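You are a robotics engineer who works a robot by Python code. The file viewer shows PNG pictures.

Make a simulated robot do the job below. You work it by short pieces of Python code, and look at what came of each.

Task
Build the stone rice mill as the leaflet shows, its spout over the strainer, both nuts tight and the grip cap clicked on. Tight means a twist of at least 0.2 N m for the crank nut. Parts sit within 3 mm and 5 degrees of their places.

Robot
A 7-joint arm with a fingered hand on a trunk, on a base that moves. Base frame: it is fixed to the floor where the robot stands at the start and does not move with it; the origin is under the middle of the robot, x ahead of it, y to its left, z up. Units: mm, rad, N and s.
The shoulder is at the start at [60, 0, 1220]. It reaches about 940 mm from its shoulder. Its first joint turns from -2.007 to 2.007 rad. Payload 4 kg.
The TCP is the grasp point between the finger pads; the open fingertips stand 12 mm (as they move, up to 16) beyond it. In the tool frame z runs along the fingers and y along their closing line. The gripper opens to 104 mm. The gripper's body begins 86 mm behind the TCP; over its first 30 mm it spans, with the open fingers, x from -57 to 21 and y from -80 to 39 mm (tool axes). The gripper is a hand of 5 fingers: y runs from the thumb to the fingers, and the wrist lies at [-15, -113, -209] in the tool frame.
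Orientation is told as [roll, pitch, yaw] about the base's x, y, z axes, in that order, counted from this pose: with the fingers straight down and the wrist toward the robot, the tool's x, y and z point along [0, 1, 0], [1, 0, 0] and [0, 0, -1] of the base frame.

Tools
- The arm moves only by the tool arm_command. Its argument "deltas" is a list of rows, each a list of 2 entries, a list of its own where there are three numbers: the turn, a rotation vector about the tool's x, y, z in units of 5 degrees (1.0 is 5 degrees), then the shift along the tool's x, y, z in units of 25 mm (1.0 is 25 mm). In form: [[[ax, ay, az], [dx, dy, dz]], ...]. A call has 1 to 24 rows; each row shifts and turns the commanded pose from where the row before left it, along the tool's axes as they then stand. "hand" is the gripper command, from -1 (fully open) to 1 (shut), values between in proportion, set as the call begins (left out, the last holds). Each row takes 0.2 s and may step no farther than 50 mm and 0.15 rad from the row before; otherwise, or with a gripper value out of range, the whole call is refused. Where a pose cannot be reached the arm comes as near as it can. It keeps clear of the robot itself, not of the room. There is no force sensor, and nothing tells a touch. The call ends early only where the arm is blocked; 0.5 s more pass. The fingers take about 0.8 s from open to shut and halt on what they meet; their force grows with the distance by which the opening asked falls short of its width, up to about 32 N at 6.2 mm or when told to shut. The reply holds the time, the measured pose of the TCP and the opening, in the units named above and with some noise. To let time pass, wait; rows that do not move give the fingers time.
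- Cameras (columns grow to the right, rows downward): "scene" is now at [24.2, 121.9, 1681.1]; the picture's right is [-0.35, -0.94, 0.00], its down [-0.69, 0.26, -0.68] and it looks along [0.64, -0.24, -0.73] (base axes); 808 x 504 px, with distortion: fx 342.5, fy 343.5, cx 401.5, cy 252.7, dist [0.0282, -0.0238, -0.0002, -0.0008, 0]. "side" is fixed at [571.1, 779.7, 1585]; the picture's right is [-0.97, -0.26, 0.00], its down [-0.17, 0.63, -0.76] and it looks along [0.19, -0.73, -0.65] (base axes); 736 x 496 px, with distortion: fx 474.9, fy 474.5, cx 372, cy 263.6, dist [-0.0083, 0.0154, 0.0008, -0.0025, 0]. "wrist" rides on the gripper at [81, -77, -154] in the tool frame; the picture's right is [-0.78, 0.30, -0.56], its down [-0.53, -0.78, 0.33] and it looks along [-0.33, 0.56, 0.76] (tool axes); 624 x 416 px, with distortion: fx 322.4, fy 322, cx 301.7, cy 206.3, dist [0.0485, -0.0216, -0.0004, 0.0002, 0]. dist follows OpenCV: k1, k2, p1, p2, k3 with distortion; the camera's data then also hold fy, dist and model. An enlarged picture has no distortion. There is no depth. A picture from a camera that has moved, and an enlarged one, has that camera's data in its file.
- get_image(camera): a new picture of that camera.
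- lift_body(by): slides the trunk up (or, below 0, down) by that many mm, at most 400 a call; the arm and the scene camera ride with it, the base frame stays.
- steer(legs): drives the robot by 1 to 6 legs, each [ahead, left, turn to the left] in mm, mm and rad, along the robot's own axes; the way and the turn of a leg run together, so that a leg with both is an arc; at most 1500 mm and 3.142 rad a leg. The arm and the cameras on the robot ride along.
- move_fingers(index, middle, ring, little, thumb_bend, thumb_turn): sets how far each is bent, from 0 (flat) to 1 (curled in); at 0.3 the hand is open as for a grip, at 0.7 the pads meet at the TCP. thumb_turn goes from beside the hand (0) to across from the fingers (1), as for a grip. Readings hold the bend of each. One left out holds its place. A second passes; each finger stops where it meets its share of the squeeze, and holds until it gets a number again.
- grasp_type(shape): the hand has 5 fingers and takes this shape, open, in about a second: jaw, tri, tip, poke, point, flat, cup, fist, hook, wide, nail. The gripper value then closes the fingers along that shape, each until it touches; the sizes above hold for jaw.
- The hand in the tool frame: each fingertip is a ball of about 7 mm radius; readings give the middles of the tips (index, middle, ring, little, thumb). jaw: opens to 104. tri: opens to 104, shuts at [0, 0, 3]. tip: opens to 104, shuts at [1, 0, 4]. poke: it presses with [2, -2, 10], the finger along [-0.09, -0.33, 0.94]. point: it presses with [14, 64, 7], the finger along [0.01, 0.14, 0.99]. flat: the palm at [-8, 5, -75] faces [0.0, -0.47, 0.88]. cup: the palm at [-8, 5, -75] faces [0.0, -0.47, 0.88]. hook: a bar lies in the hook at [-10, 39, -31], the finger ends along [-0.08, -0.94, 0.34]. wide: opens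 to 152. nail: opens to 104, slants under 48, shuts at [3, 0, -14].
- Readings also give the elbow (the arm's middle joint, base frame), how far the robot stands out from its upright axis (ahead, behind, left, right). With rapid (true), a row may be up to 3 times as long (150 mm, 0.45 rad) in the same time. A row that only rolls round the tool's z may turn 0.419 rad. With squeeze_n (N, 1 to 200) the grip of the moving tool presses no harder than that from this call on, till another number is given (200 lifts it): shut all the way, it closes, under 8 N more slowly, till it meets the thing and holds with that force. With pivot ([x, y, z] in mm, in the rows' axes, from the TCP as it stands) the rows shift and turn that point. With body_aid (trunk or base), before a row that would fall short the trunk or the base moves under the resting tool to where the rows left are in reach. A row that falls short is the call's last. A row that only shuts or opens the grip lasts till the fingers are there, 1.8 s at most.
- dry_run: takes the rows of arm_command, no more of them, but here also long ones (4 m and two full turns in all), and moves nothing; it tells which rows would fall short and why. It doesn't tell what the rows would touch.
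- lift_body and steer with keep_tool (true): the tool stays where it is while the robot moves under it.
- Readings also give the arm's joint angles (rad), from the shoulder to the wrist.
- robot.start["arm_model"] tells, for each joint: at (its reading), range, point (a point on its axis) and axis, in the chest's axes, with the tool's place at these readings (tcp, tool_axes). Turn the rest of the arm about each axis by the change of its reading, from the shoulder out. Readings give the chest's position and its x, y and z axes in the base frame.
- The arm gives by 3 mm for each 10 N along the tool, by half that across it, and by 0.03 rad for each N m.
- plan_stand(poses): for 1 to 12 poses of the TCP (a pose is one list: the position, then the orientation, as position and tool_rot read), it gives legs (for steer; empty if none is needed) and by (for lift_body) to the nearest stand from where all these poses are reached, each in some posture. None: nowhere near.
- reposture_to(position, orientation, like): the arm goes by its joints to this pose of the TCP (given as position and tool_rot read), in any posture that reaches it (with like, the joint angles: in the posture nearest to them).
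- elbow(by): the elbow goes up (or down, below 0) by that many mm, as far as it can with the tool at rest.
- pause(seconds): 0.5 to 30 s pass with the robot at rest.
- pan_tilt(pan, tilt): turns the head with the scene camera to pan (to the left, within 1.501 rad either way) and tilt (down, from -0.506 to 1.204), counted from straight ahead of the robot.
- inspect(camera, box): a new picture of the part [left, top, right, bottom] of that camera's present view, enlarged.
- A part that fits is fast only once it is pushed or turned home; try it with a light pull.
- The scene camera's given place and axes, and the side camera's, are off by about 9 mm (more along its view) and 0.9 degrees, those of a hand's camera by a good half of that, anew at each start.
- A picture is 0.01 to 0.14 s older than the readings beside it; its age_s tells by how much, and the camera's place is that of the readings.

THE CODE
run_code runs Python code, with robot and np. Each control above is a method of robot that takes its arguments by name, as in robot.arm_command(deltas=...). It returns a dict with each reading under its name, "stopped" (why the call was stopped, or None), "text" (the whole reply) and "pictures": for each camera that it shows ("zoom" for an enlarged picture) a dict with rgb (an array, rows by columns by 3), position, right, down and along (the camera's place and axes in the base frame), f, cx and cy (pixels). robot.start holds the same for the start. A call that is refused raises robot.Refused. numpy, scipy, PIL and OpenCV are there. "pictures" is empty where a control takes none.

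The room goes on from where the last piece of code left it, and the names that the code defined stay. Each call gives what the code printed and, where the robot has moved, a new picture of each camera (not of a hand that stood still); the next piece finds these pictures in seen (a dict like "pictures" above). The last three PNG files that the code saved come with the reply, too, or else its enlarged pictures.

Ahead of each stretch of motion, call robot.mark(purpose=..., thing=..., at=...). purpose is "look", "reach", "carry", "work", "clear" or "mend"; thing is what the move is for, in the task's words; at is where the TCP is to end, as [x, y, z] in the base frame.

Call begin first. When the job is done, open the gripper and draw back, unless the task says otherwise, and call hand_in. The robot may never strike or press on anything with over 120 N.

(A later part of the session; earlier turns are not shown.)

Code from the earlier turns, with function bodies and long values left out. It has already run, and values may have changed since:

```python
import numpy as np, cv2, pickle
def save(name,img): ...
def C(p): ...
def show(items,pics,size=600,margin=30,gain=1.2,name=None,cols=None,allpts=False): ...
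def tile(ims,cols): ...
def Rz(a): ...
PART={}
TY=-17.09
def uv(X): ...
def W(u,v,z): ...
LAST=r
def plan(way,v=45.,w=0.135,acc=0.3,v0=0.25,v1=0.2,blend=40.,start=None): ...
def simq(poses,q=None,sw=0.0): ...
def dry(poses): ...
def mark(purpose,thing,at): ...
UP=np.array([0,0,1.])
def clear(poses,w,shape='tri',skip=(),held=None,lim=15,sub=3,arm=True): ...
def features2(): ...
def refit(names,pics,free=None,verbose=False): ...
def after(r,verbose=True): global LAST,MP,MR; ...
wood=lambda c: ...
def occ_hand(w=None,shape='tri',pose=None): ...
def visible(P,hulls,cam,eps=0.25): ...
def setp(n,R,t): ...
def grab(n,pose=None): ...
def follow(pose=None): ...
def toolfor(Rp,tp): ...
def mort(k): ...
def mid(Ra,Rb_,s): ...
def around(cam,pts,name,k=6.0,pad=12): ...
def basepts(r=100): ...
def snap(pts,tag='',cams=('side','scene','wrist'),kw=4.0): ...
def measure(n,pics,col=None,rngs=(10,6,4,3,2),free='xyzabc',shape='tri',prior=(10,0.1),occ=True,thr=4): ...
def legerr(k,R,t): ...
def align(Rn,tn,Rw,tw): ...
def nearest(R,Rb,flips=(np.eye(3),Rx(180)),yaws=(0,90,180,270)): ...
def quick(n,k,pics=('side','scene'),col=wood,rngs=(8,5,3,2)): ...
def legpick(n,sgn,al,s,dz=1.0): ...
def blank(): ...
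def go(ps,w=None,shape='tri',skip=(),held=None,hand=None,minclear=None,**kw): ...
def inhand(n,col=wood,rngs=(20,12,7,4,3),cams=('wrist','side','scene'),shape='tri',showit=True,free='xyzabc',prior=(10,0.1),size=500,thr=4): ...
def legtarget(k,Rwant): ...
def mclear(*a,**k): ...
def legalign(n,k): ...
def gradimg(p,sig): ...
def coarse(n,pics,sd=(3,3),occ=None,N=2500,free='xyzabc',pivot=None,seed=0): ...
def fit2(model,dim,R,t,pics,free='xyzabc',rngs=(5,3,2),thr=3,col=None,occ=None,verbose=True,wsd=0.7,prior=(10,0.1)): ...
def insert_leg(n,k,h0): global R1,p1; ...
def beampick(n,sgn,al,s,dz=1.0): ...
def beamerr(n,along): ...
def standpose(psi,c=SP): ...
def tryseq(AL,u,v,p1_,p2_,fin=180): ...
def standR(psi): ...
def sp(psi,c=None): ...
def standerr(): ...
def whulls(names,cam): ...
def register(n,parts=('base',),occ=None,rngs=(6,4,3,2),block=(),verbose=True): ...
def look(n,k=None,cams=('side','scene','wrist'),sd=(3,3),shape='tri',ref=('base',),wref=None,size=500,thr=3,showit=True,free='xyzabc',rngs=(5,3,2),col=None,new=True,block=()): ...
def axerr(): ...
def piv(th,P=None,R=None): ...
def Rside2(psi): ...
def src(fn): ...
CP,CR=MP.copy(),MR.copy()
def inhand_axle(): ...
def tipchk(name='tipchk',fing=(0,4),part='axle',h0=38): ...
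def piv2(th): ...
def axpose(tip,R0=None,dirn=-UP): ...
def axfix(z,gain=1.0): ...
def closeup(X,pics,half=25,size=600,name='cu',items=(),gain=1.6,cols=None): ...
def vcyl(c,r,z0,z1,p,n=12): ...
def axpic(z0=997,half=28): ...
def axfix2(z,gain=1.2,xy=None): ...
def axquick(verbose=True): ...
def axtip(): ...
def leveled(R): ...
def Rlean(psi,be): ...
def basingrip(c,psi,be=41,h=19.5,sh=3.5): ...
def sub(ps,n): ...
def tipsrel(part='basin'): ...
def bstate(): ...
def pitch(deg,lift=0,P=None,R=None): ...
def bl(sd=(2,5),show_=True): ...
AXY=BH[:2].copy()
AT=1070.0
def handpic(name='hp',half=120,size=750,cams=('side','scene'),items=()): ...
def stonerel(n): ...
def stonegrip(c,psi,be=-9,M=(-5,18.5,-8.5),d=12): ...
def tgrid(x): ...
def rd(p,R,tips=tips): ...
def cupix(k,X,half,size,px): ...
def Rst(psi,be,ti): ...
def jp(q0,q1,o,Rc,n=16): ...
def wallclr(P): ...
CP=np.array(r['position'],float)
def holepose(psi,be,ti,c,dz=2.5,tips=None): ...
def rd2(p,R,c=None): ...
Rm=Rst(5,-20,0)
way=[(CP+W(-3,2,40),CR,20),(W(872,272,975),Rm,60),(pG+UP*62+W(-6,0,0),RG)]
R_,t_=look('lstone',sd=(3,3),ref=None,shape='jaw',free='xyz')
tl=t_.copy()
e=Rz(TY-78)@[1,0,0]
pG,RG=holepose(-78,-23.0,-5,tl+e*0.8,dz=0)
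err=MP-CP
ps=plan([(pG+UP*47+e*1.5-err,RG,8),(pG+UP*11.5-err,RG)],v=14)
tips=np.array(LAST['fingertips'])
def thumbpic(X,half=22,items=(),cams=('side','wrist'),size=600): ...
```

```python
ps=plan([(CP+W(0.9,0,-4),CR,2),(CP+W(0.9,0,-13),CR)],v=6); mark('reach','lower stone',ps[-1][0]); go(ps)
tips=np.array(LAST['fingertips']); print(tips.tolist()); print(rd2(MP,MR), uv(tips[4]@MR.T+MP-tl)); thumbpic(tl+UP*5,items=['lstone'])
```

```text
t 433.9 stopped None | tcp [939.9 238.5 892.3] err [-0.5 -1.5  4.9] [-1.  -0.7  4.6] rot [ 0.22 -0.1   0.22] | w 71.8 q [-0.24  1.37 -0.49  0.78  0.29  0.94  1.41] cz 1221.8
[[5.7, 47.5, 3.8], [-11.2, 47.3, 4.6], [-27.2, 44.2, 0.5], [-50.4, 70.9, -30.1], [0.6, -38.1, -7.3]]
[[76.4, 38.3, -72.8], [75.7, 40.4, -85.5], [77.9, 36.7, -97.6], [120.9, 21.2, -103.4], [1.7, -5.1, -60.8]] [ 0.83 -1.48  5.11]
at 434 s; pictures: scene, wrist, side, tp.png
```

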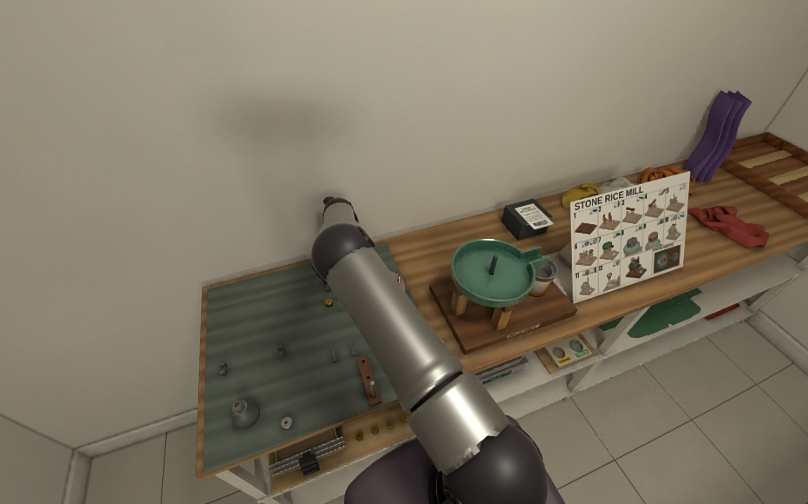

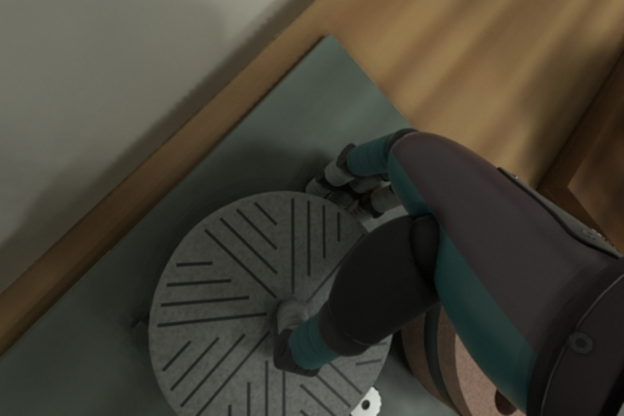

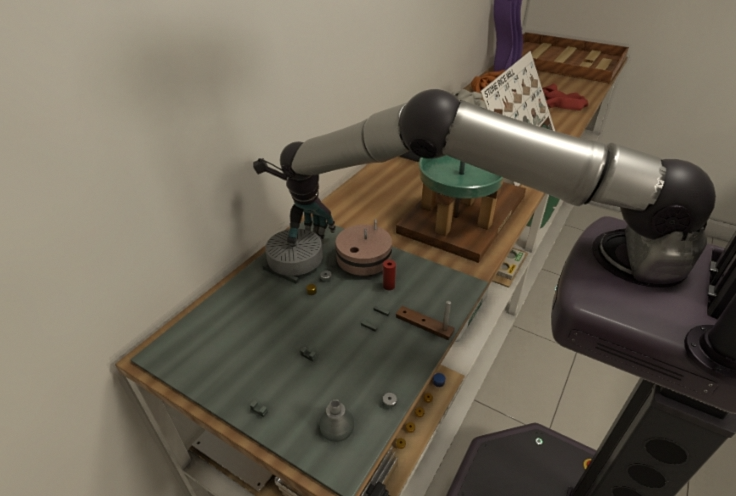

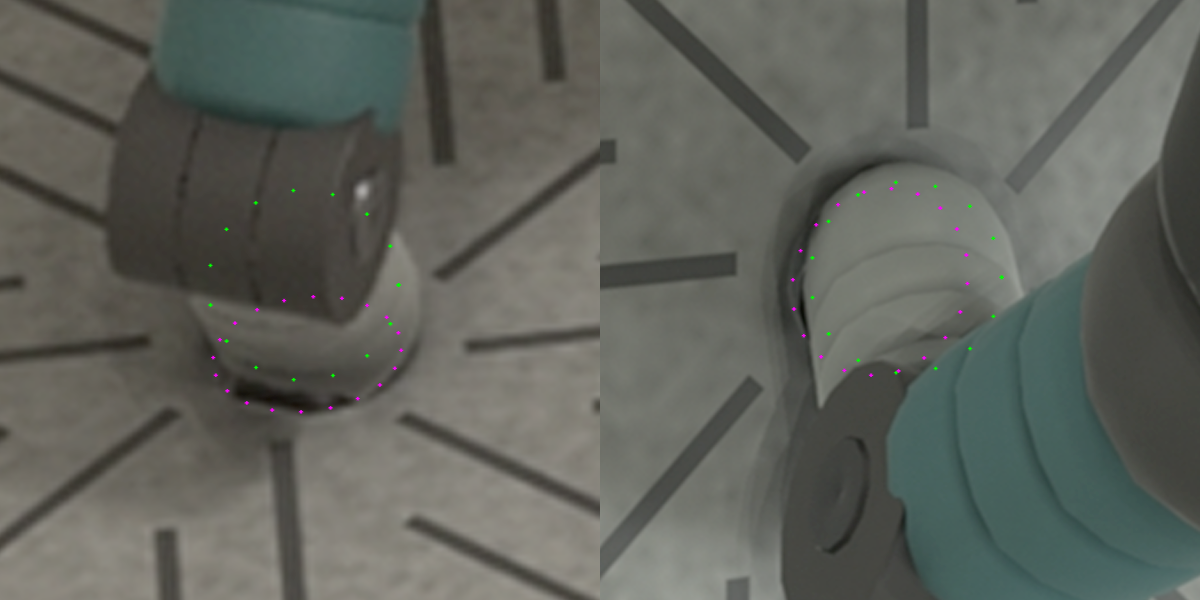

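```python
T0=tips[4]@MR.T+MP
Rn=Rst(-78,-25.6,-3); D=Rn@CR.T
pm=T0+D@(MP-T0); print(rd2(pm,D@MR))
pn=CP+(pm-MP)
ps=plan([(pn,Rn)],v=4,w=0.03); go(ps); tips=np.array(LAST['fingertips']); print(rd2(MP,MR), uv(tips[4]@MR.T+MP-tl))
after(robot.move_fingers(index=0.6,middle=0.6,ring=0.63,thumb_bend=0.7)); tips=np.array(LAST['fingertips']); print(LAST['bend'],tips.tolist())
R_,t_=look('lstone',sd=(3,3),ref=None,shape='jaw',free='xyzab',cams=('side','wrist'),showit=False); print(uv(t_)); stonerel('lstone'); handpic(half=90,size=750,cams=('side','wrist'),items=['lstone'])
```

```text
[[74.2, 41.9, -72.9], [73.8, 43.3, -86.0], [76.5, 39.1, -98.3], [120.1, 24.4, -103.2], [1.7, -5.1, -60.8]]
t 435.3 stopped None | tcp [940.8 239.1 890.1] err [ 0.8 -1.8  4.2] [ 1.  -1.6  4.2] rot [ 0.03 -0.11  0.06] | w 72.3 q [-0.2   1.4  -0.46  0.7   0.3   1.02  1.37] cz 1221.7
[[75.0, 42.4, -72.1], [74.3, 43.9, -85.1], [76.6, 39.7, -97.3], [120.1, 24.8, -102.7], [2.1, -4.3, -44.9]] [ 1.47 -1.47  4.3 ]
t 436.5 stopped None | tcp [939.9 237.2 892.2] err [-0.1 -3.7  6.3] [-0.4 -3.   5.8] rot [ 0.03 -0.19  0.52] | w 63.1 q [-0.2   1.4  -0.46  0.71  0.3   1.01  1.36] cz 1221.6
[0.43, 0.44, 0.51, 0.09, 0.43, 0.99] [[6.1, 40.9, 5.3], [-11.8, 40.5, 5.4], [-31.3, 30.4, 0.5], [-50.4, 70.9, -30.1], [0.8, -36.9, -2.4]]
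coarse [ 0.5 -0.3 -0.4] [ 0.4 -0.1  0. ] score 0.998
fit2 [932.2 271.2 908.9] [(117, 0.32), (75, 0.24)] cam shifts [[2.9, -3.1, -3.2], [-0.7, 0.2, -1.3]]
[932.17 271.24 908.92]
   centre in tool [ -0.1 -38.7   0. ] tips r,depth: [[70.3, 38.3], [70.1, 39.1], [69.0, 31.3], [122.4, 21.8], [2.8, -1.5]] lean [ 0.  -0.5]
at 437 s; pictures: scene, wrist, side, hp.png
```

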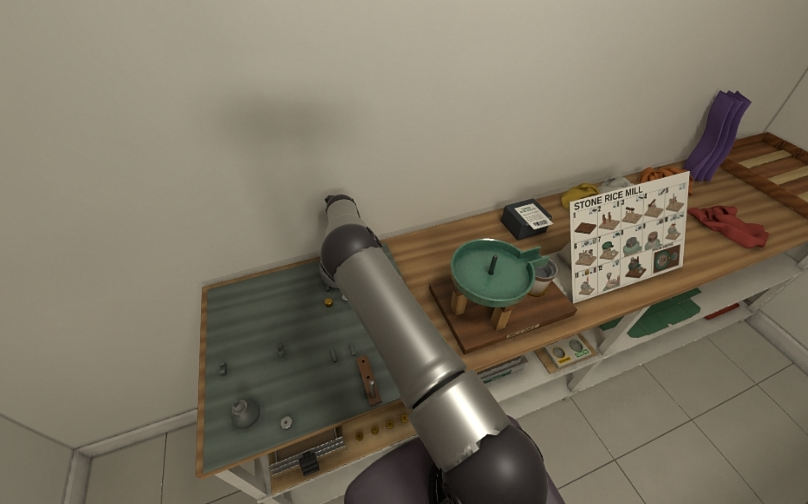

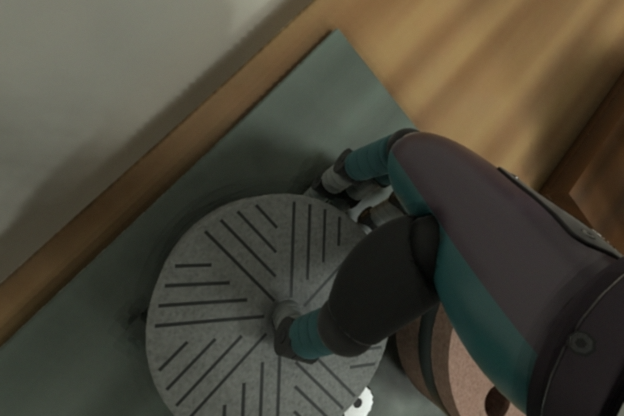

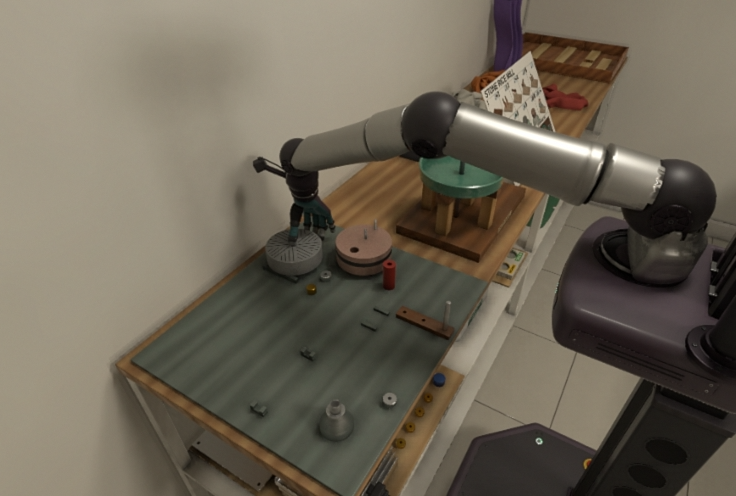

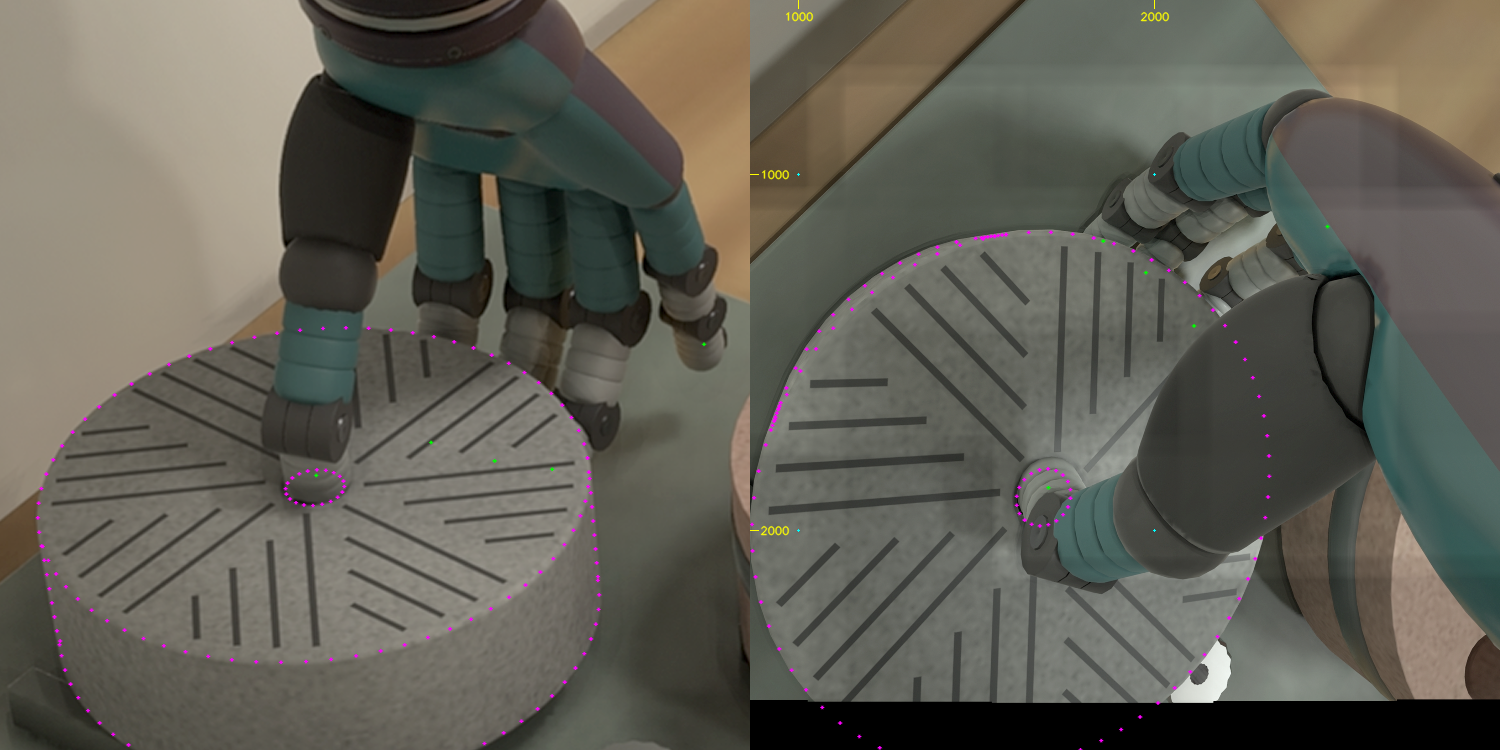

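```python
mark('reach','lower stone',CP+UP*6)
ps=[(CP+W(0,-2.5,6)*s,CR) for s in (0.2,0.4,0.6,0.8,1,1,1)]; go(ps); tips=np.array(LAST['fingertips']); print(LAST['bend'],tips.tolist())
R_,t_=look('lstone',sd=(3,3),ref=None,shape='jaw',free='xyzab',cams=('side','wrist'),showit=False); print(uv(t_)); stonerel('lstone'); thumbpic(t_+UP*5,items=['lstone'])
```

```text
t 438.0 stopped None | tcp [940.4 237.3 893.1] err [ 0.4 -1.2  1.2] [-0.6  1.2  0.9] rot [-0.35 -0.35  0.44] | w 61.8 q [-0.21  1.38 -0.46  0.73  0.3   1.01  1.36] cz 1221.4
[0.42, 0.43, 0.51, 0.09, 0.5, 0.99] [[5.8, 42.1, 4.9], [-11.2, 42.1, 5.0], [-31.2, 32.2, 2.5], [-50.4, 70.9, -30.1], [1.6, -33.4, -1.4]]
coarse [ 2.4 -2.1 -1.9] [ 0.5 -0.6  0. ] score 0.899
fit2 [933.8 269.7 907.8] [(119, 0.25), (73, 0.29)] cam shifts [[3.6, -3.7, -3.9], [-1.2, -0.3, -1.6]]
[933.83 269.66 907.83]
   centre in tool [  0.6 -36.2   0.8] tips r,depth: [[69.9, 35.8], [70.3, 36.7], [68.6, 31.3], [121.2, 18.5], [3.6, -0.9]] lean [-0.  -0.9]
at 438 s; pictures: scene, wrist, side, tp.png
```

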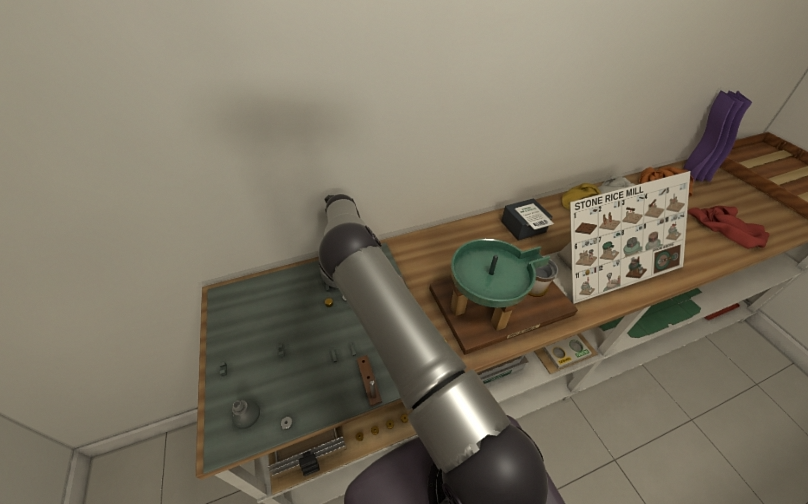

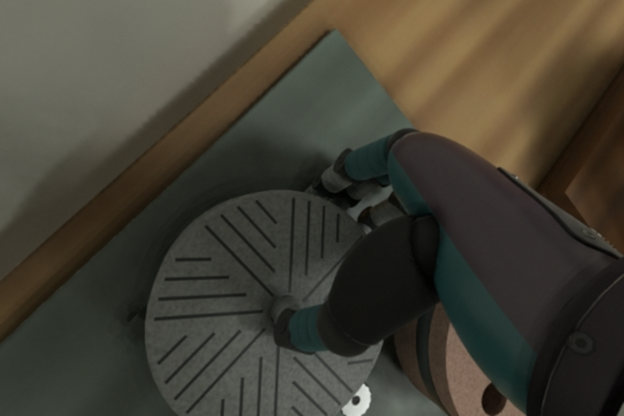

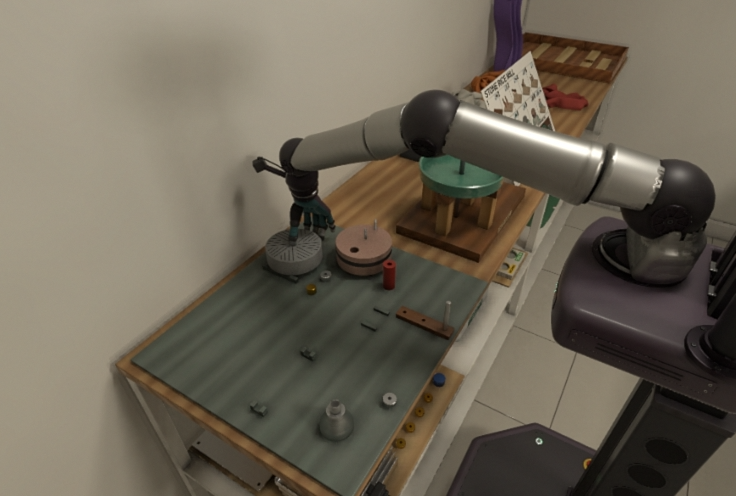

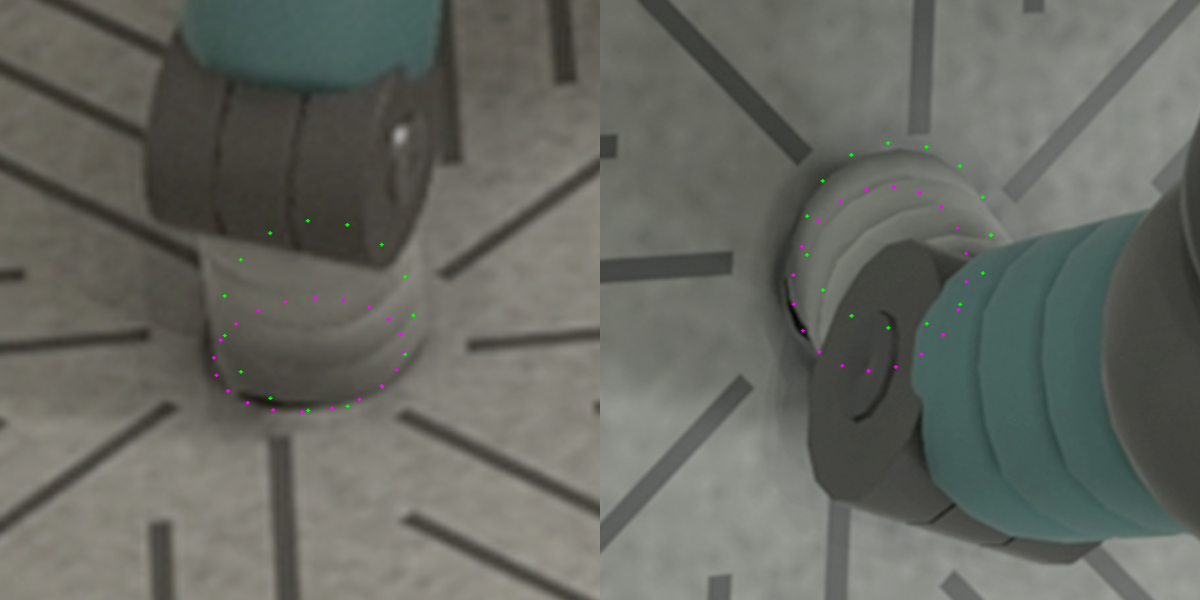

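```python
grab('lstone'); mark('carry','lower stone',CP+UP*8)
ps=[(CP+UP*8*s,CR) for s in (0.15,0.35,0.6,0.85,1)]; go(ps); follow(); tips=np.array(LAST['fingertips']); print(LAST['bend'],tips.tolist())
R_,t_=look('lstone',sd=(4,3),ref=None,shape='jaw',free='xyzab',cams=('side','wrist')); print(uv(t_)); stonerel('lstone'); thumbpic(t_+UP*5,items=['lstone'])
```

```text
t 439.4 stopped None | tcp [939.3 236.7 895.7] err [-0.7 -1.7 -4.2] [-0.4 -1.2 -5. ] rot [-0.72  0.14  0.03] | w 60.4 q [-0.21  1.38 -0.47  0.73  0.3   1.02  1.37] cz 1222.5
[0.42, 0.43, 0.51, 0.09, 0.5, 0.97] [[6.2, 43.2, 4.2], [-12.1, 42.0, 5.0], [-31.1, 31.5, 2.2], [-50.4, 70.9, -30.1], [5.9, -32.0, -1.8]]
coarse [ 4.9 -1.6 -1.9] [ 2.3 -0.7  0. ] score 0.948
fit2 [937.2 268.  909.1] [(120, 0.27), (80, 0.3)] cam shifts [[3.4, -3.6, -3.7], [-0.8, 0.1, -1.5]]
[937.15 267.99 909.05]
   centre in tool [  4.3 -33.8   1.2] tips r,depth: [[70.3, 31.6], [70.5, 32.5], [69.4, 26.6], [121.6, 12.1], [3.2, -2.2]] lean [-0.1 -2.9]
at 439 s; pictures: scene, wrist, side, c609878.png, tp.png
```

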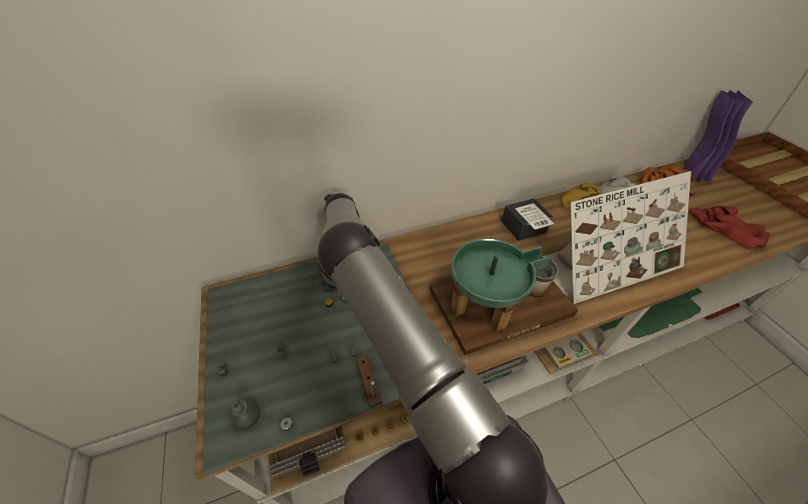

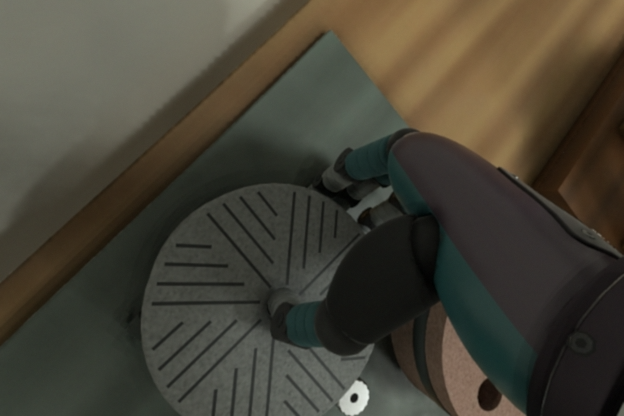

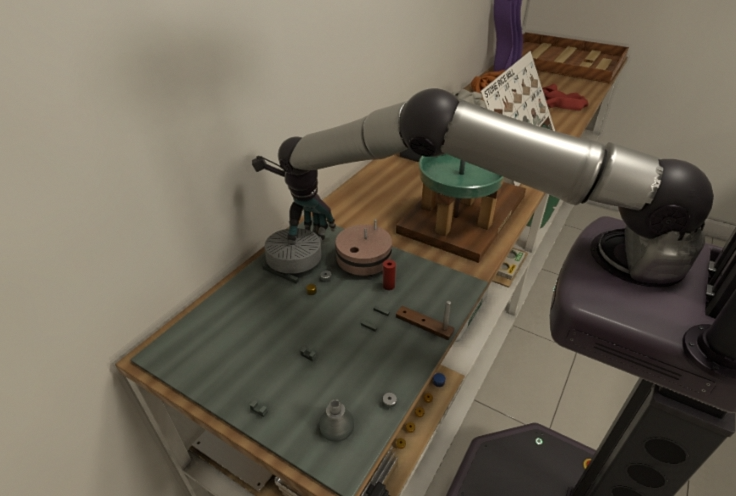

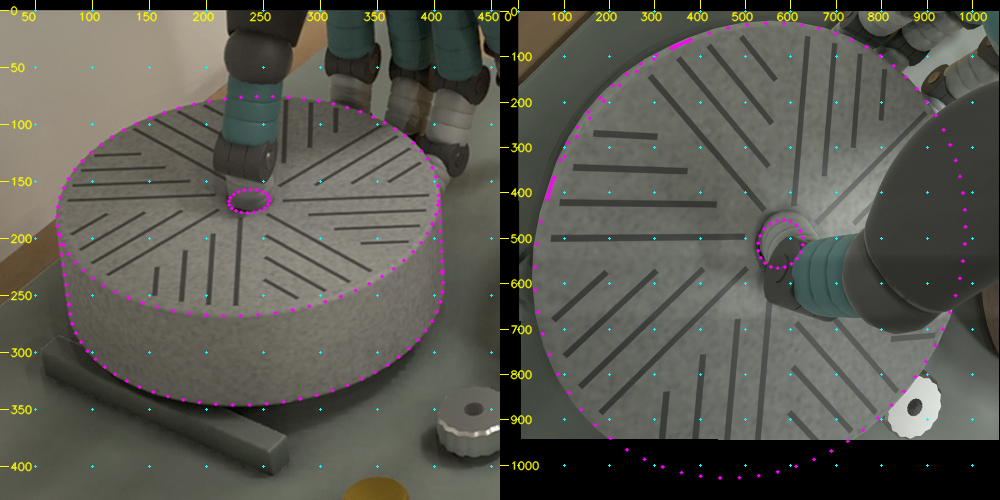

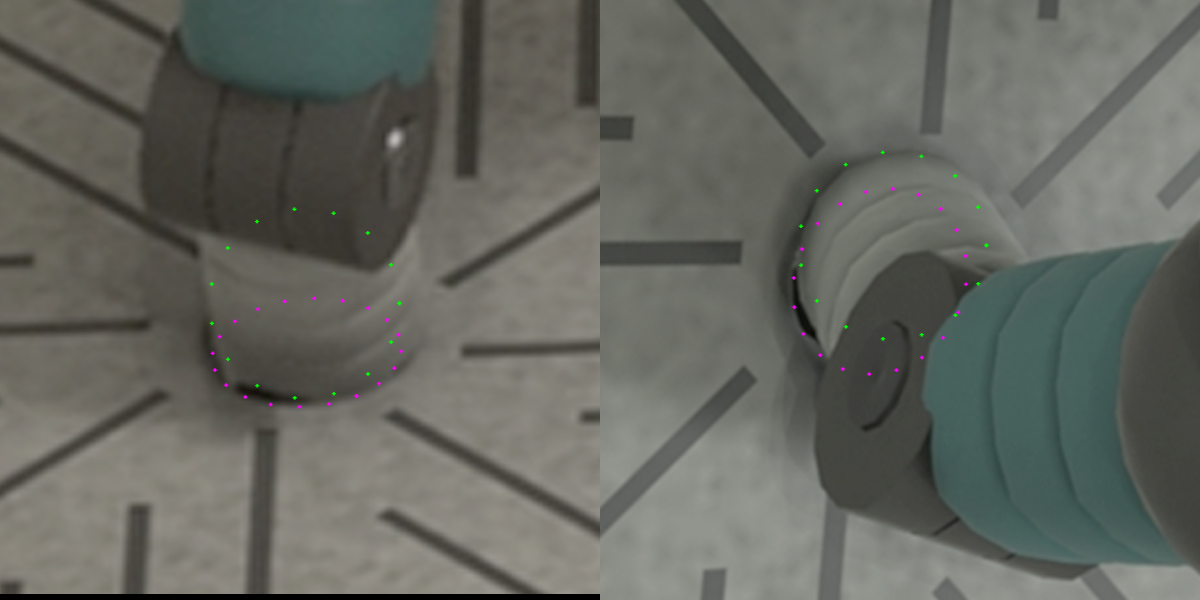

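```python
grab('lstone'); mark('carry','lower stone',CP+UP*8)
ps=[(CP+UP*8*s,CR) for s in (0.2,0.5,0.8,1)]; go(ps); follow(); tips=np.array(LAST['fingertips']); print(LAST['bend'],tips.tolist())
R_,t_=look('lstone',sd=(4,3),ref=None,shape='jaw',free='xyzab',cams=('side','wrist')); print(uv(t_)); stonerel('lstone'); thumbpic(t_+UP*5,items=['lstone'])
```

```text
t 440.8 stopped None | tcp [941.2 236.9 906.7] err [ 1.2 -1.5 -1.2] [ 0.8 -1.9  0.5] rot [-0.5   0.2   0.05] | w 60.0 q [-0.21  1.36 -0.47  0.73  0.29  1.03  1.37] cz 1222.6
[0.42, 0.43, 0.52, 0.09, 0.5, 0.97] [[6.2, 43.2, 4.2], [-12.1, 42.0, 5.0], [-31.1, 31.5, 2.2], [-50.4, 70.9, -30.1], [5.9, -32.0, -1.8]]
coarse [ 0.4 -1.5  0.1] [ 0.4 -0.4  0. ] score 0.848
fit2 [939.  267.2 920.7] [(119, 0.28), (77, 0.31)] cam shifts [[3.9, -3.8, -4.1], [-1.1, -0.8, -0.7]]
[938.98 267.2  920.71]
   centre in tool [  4.1 -33.2   0.3] tips r,depth: [[69.6, 31.7], [69.9, 32.5], [68.7, 26.6], [120.8, 11.6], [2.6, -1.5]] lean [-0.1 -3.7]
at 441 s; pictures: scene, wrist, side, c610293.png, tp.png
```

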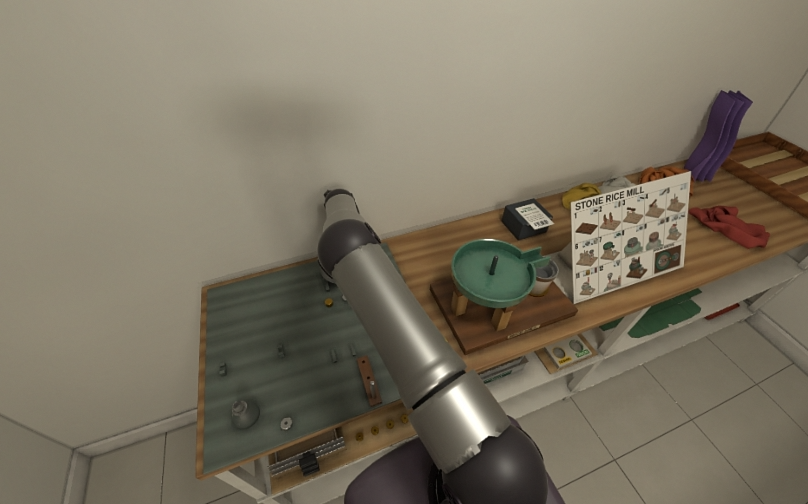

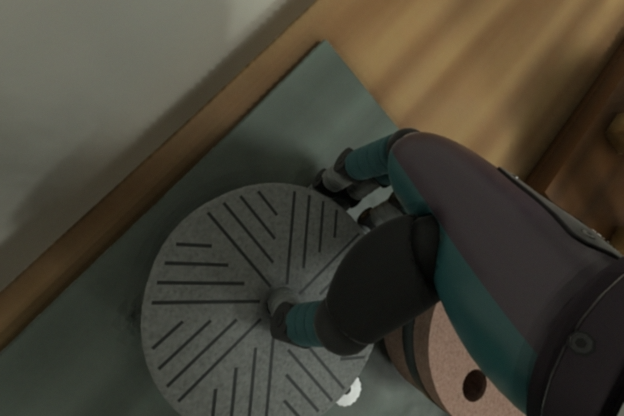

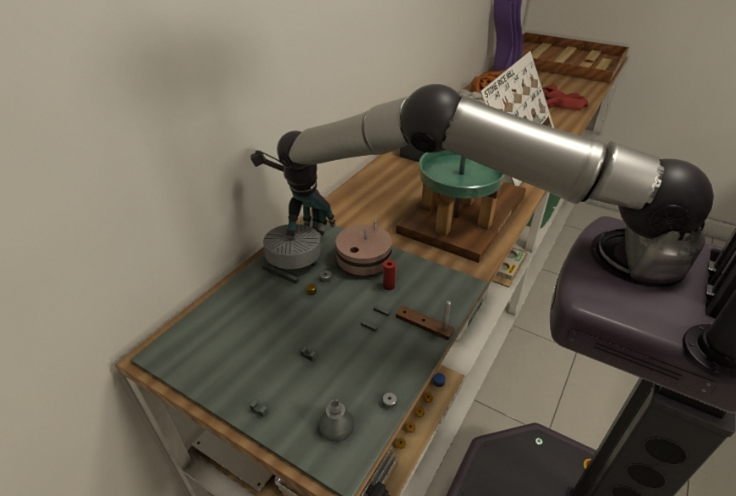

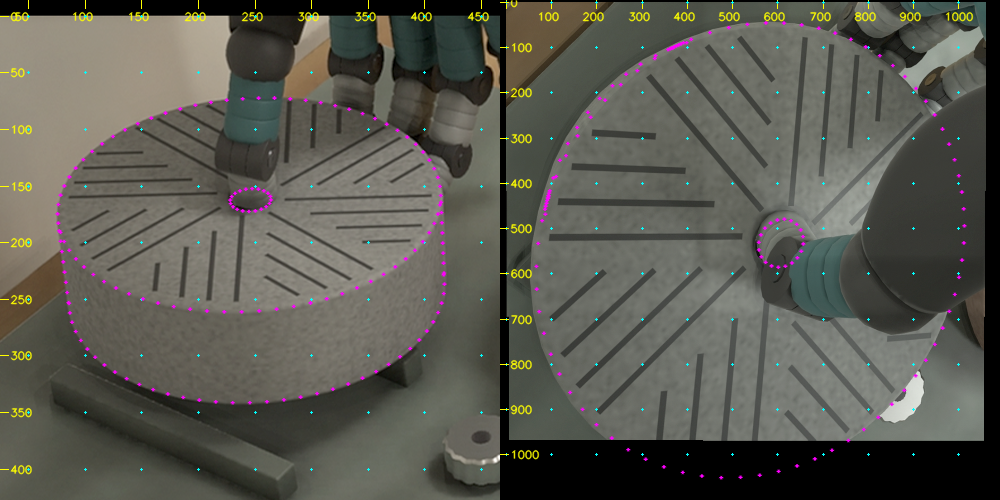

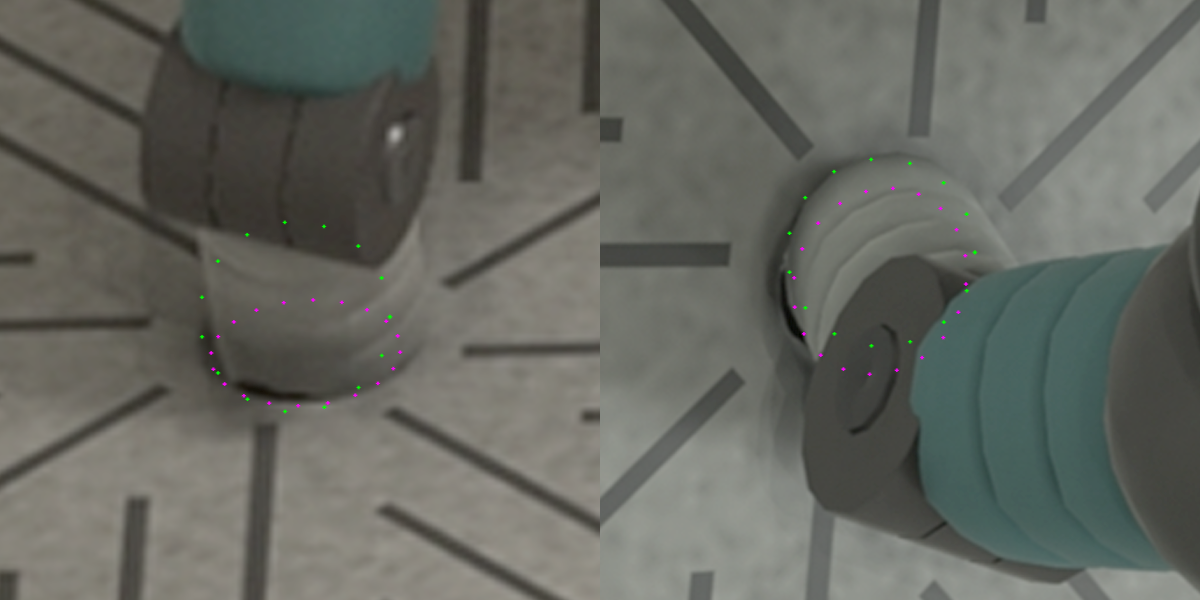

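```python
grab('lstone'); Rn,tn=PART['lstone'][2],PART['lstone'][3]
AXP=W(AXY[0],AXY[1],0) if abs(AXY[0]-673.5)<1 else np.array([AXY[0],AXY[1],0.]); print(AXY,uv(AXP),AT)
Rl=leveled(Rn)
def sp_(top,yaw=0): return align(Rn,tn,Rz(yaw)@Rl,top)
w0=(CP+UP*40+W(-4,0,0),CR,30); w1=(*sp_(W(900,170,1060),3),90); w2=(*sp_(W(790,10,1135),8),70); w3=sp_(AXP+UP*(AT+37.5+16),12)
ps=plan([w0,w1,w2,w3],v=32,acc=0.12,v0=0.15,v1=0.12); print(len(ps))
clear(ps,70,'jaw',held=('lstone',(MP,MR)),lim=30); print(dry(ps)[:100]); print(simq(ps)[::5])
```

```text
[ 621.74 -269.57] [673.51 -74.96   0.  ] 1070.0
23
clear: wall/camera 10.2@0, axle/HELD 21.4@18, ustone/HELD 24.3@4, mat/middle 26.9@0, mat/HELD 28.4@0, mat/index 28.6@0, mat/ring 29.7@0 of 23
every row is in reach
fingertips at the last pose, as now bent (base frame): [[631.0, -336.0, 1093.0
[[-0.04  1.3   0.    0.75 -0.22  1.03  1.55]
 [ 0.01  1.11  0.    0.9  -0.24  1.05  1.48]
 [ 0.19  0.84 -0.    1.15 -0.26  1.01  1.24]
 [ 0.45  0.64 -0.    1.36 -0.2   0.94  0.9 ]
 [ 0.64  0.55 -0.    1.52 -0.14  0.83  0.64]]
at 441 s; pictures: scene, wrist, side
```

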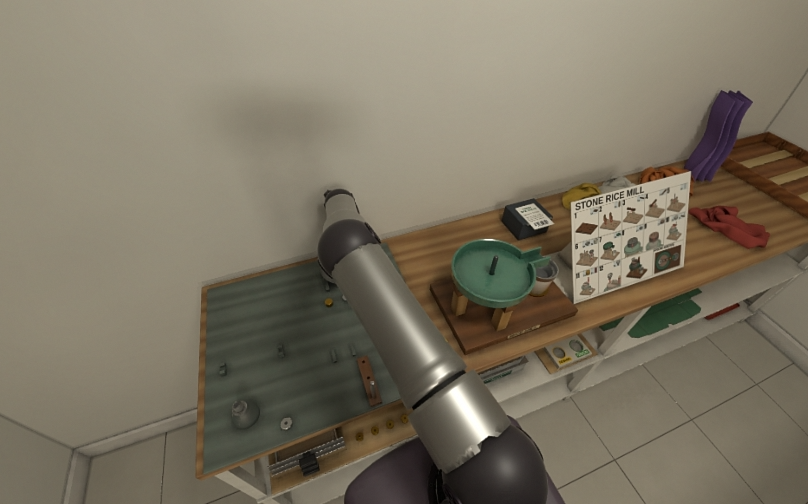

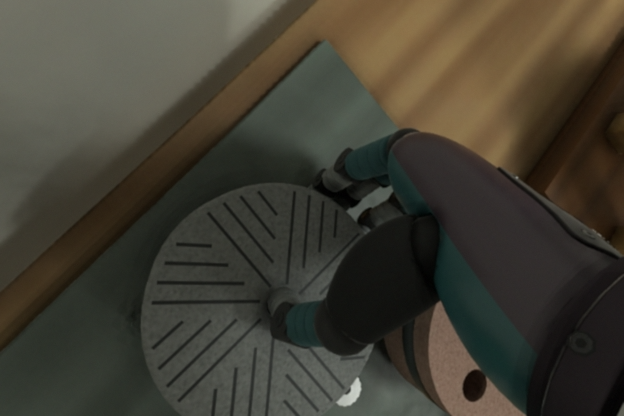

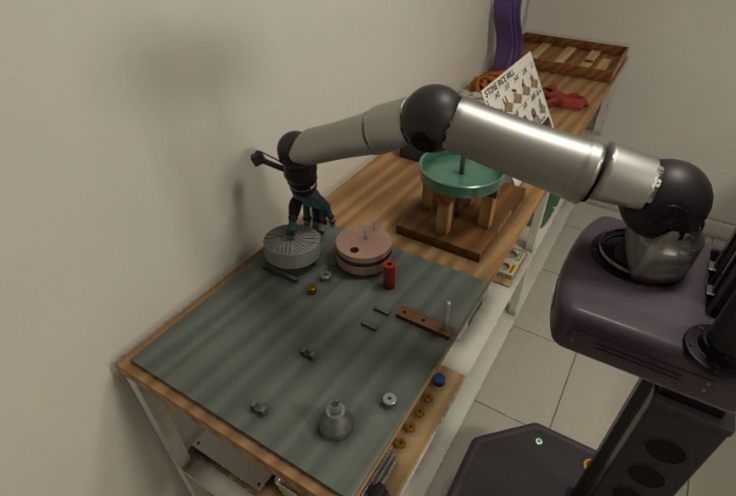

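```python
mark('carry','lower stone',ps[-1][0]); go(ps); follow(); print(LAST['bend'],LAST['fingertips'])
R_,t_=look('lstone',sd=(3,3),ref=('base','basin'),shape='jaw',free='xyzab'); print(uv(t_)); stonerel('lstone'); print('bottom off',uv(t_-R_[:,2]*37.4-AXP))
```

```text
t 446.7 stopped None | tcp [ 681.7 -104.2 1113.1] err [ 1.1 -0.5  0.5] [-1.7  0.   0.1] rot [ 0.    0.24 -0.17] | w 60.0 q [ 0.33  0.59 -0.47  1.54  0.22  0.83  0.36] cz 1222.5
[0.42, 0.43, 0.52, 0.09, 0.5, 0.97] [[6.2, 43.2, 4.2], [-11.5, 40.6, 5.6], [-31.3, 30.3, 2.5], [-50.4, 70.9, -30.1], [5.9, -32.0, -1.8]]
coarse [ 1.3  1.1 -0.8] [0.4 0.  0. ] score 0.971
fit2 [ 674.   -73.4 1124.6] [(121, 0.31), (0, None), (75, 0.28)] cam shifts [[1.6, -4.2, -1.9], [0.0, -0.0, -0.0], [-0.8, -0.2, -1.3]]
[ 673.97  -73.41 1124.57]
   centre in tool [  5.1 -33.3   1.3] tips r,depth: [[70.4, 30.1], [69.2, 31.0], [68.9, 24.9], [121.8, 9.6], [2.5, -2.5]] lean [ 0.2 -1.1]
bottom off [   0.35    2.26 1087.17]
at 447 s; pictures: scene, wrist, side, c610970.png
```

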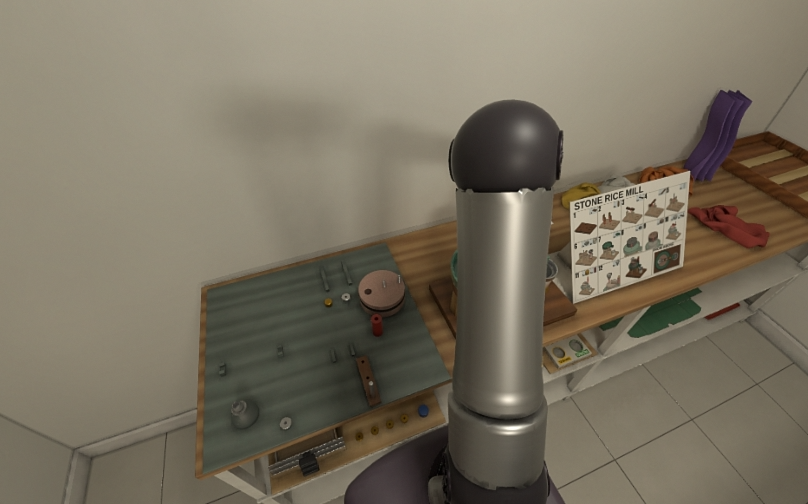

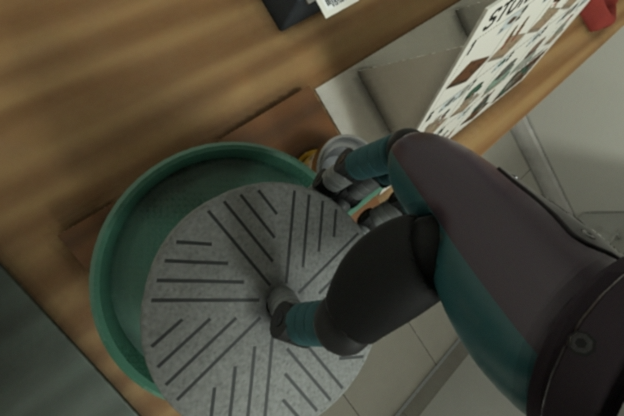

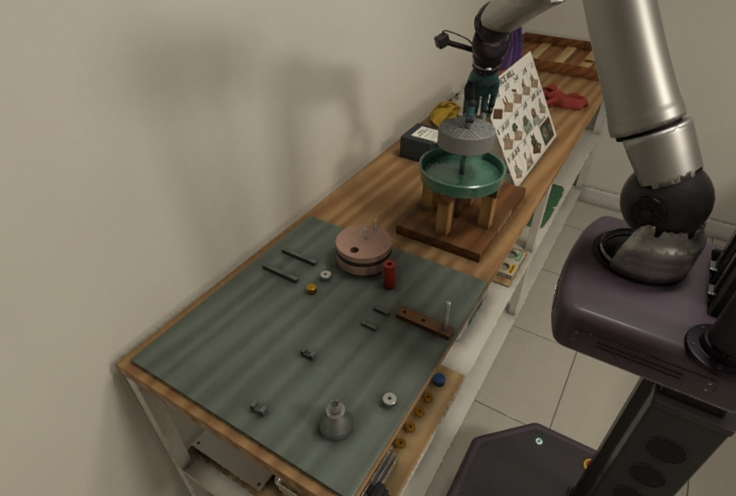

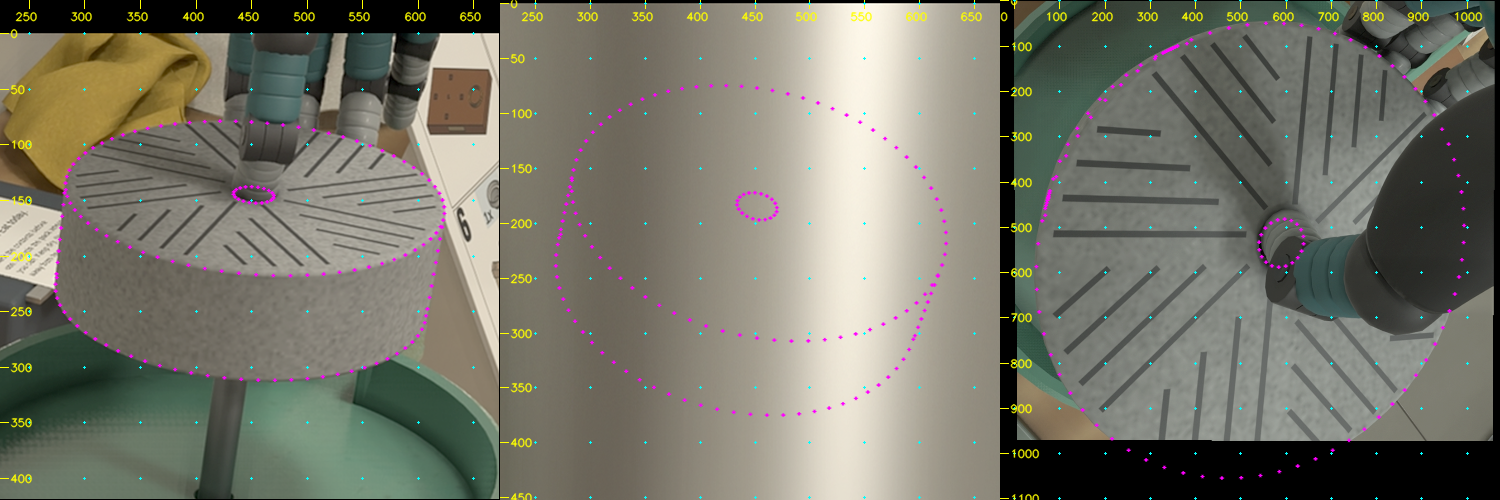

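```python
print(uv(PART['basin'][3]),uv(PART['axle'][3]),np.degrees(uv(PART['axle'][2][:,2])))
R_,t_=look('lstone',sd=None,ref=('base','basin'),wref=('basin','base'),shape='jaw',free='xyzab',cams=('side','wrist'),showit=False); print(uv(t_),np.degrees(uv(R_[:,2])[:2])); print('bottom off',uv(t_-R_[:,2]*37.4-AXP))
show([PART['basin'],PART['lstone'],PART['axle']],['s1','w1'],800,name='cu',margin=30,gain=1.4)
```

```text
[674.88 -76.67 996.54] [673.51 -74.96 965.8 ] [ 0.   0.  57.3]
reg w1 shift [-0.2  0.4  0.7] [-0.09  0.09  0.06] n 161 med 0.28
fit2 [ 673.8  -73.2 1124.7] [(123, 0.34), (78, 0.3)] cam shifts [[1.5, -4.1, -1.9], [-0.3, -0.1, -0.6]]
[ 673.82  -73.15 1124.67] [ 0.2  -1.09]
bottom off [   0.18    2.51 1087.27]
at 447 s; pictures: cu.png
```

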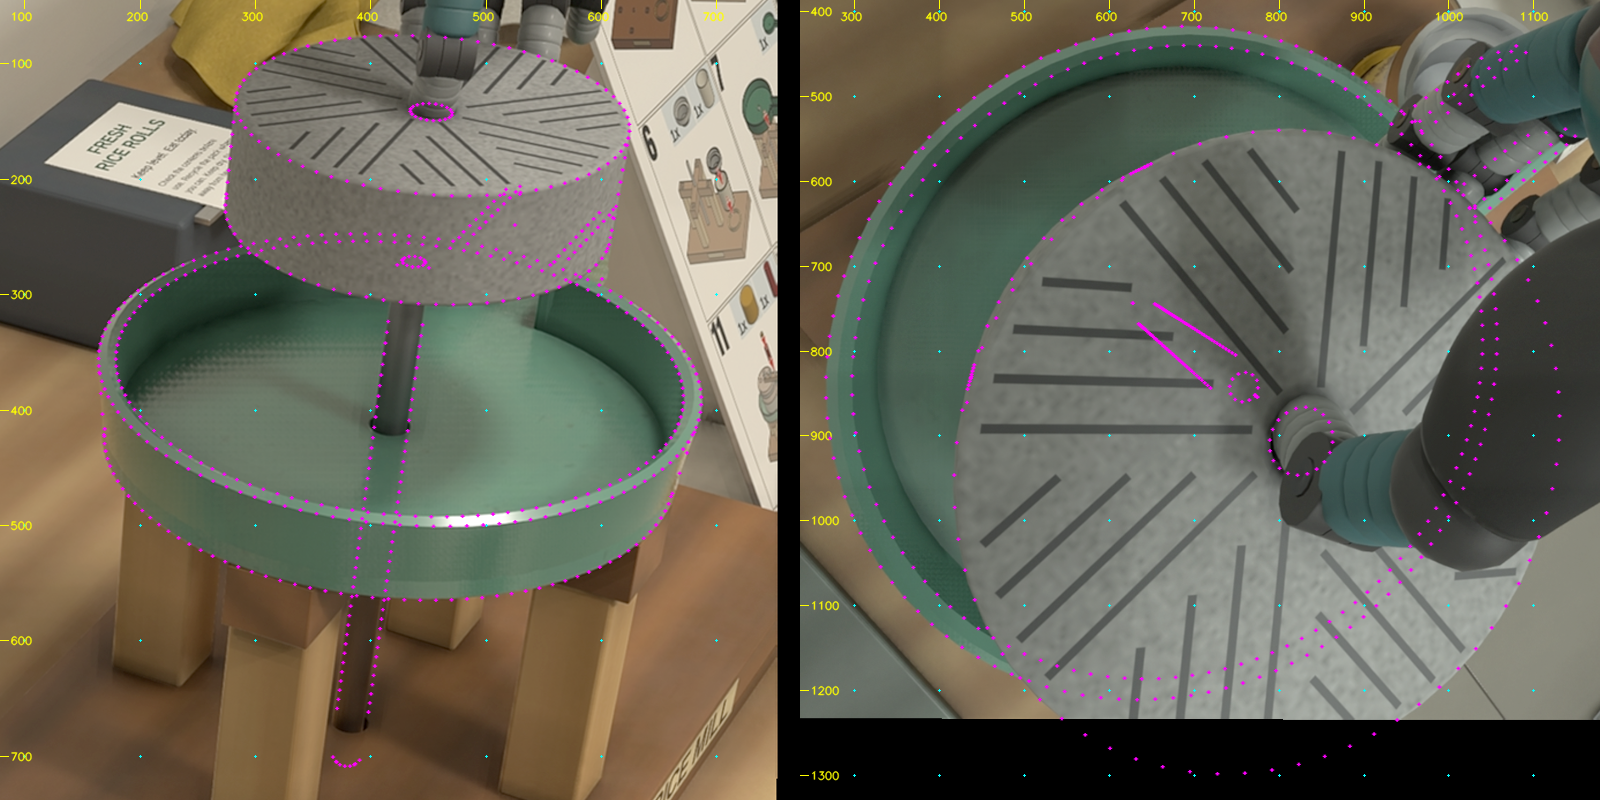

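```python
grab('lstone'); Rn,tn=R_,t_; Rl=leveled(Rn); AXQ=W(673.9,-75.4,0)
w1=align(Rn,tn,Rl,AXQ+UP*(AT+37.4+7)); w2=align(Rn,tn,Rl,AXQ+UP*(AT+37.4-11))
ps=plan([(*w1,4),w2],v=7,acc=0.3); mark('carry','lower stone',ps[-1][0]); go(ps); follow(); print(LAST['bend'],LAST['fingertips'])
R_,t_=look('lstone',sd=(2,2),ref=('base','basin'),wref=('basin','base'),shape='jaw',free='xyzab',cams=('side','wrist')); print(uv(t_)); stonerel('lstone'); print('bottom off',uv(t_-R_[:,2]*37.4-AXP))
```

```text
t 448.4 stopped None | tcp [ 680.6 -106.5 1085.1] err [-0.2 -0.4  0.2] [-1.  0.  2.] rot [ 0.16  0.27 -0.2 ] | w 59.7 q [ 0.33  0.62 -0.46  1.58  0.23  0.74  0.36] cz 1222.6
[0.42, 0.43, 0.52, 0.09, 0.5, 0.97] [[6.2, 43.2, 4.2], [-11.5, 40.6, 5.6], [-31.3, 30.3, 2.5], [-50.4, 70.9, -30.1], [6.0, -30.8, -1.7]]
reg w1 shift [-0.2  0.4 -0.7] [-0.06 -0.01 -0.01] n 148 med 0.24
coarse [0.6 0.5 1.6] [ 0.2 -0.1  0. ] score 1.053
fit2 [ 673.2  -74.8 1097.7] [(124, 0.29), (77, 0.36)] cam shifts [[1.7, -4.5, -2.3], [-0.3, -0.1, -0.4]]
[ 673.15  -74.81 1097.71]
   centre in tool [  5.7 -34.4   0. ] tips r,depth: [[71.0, 31.7], [70.0, 32.5], [69.8, 26.4], [122.6, 10.9], [4.0, -0.3]] lean [-0.  -0.3]
bottom off [  -0.33    0.34 1060.31]
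at 448 s; pictures: scene, wrist, side, c612112.png
```

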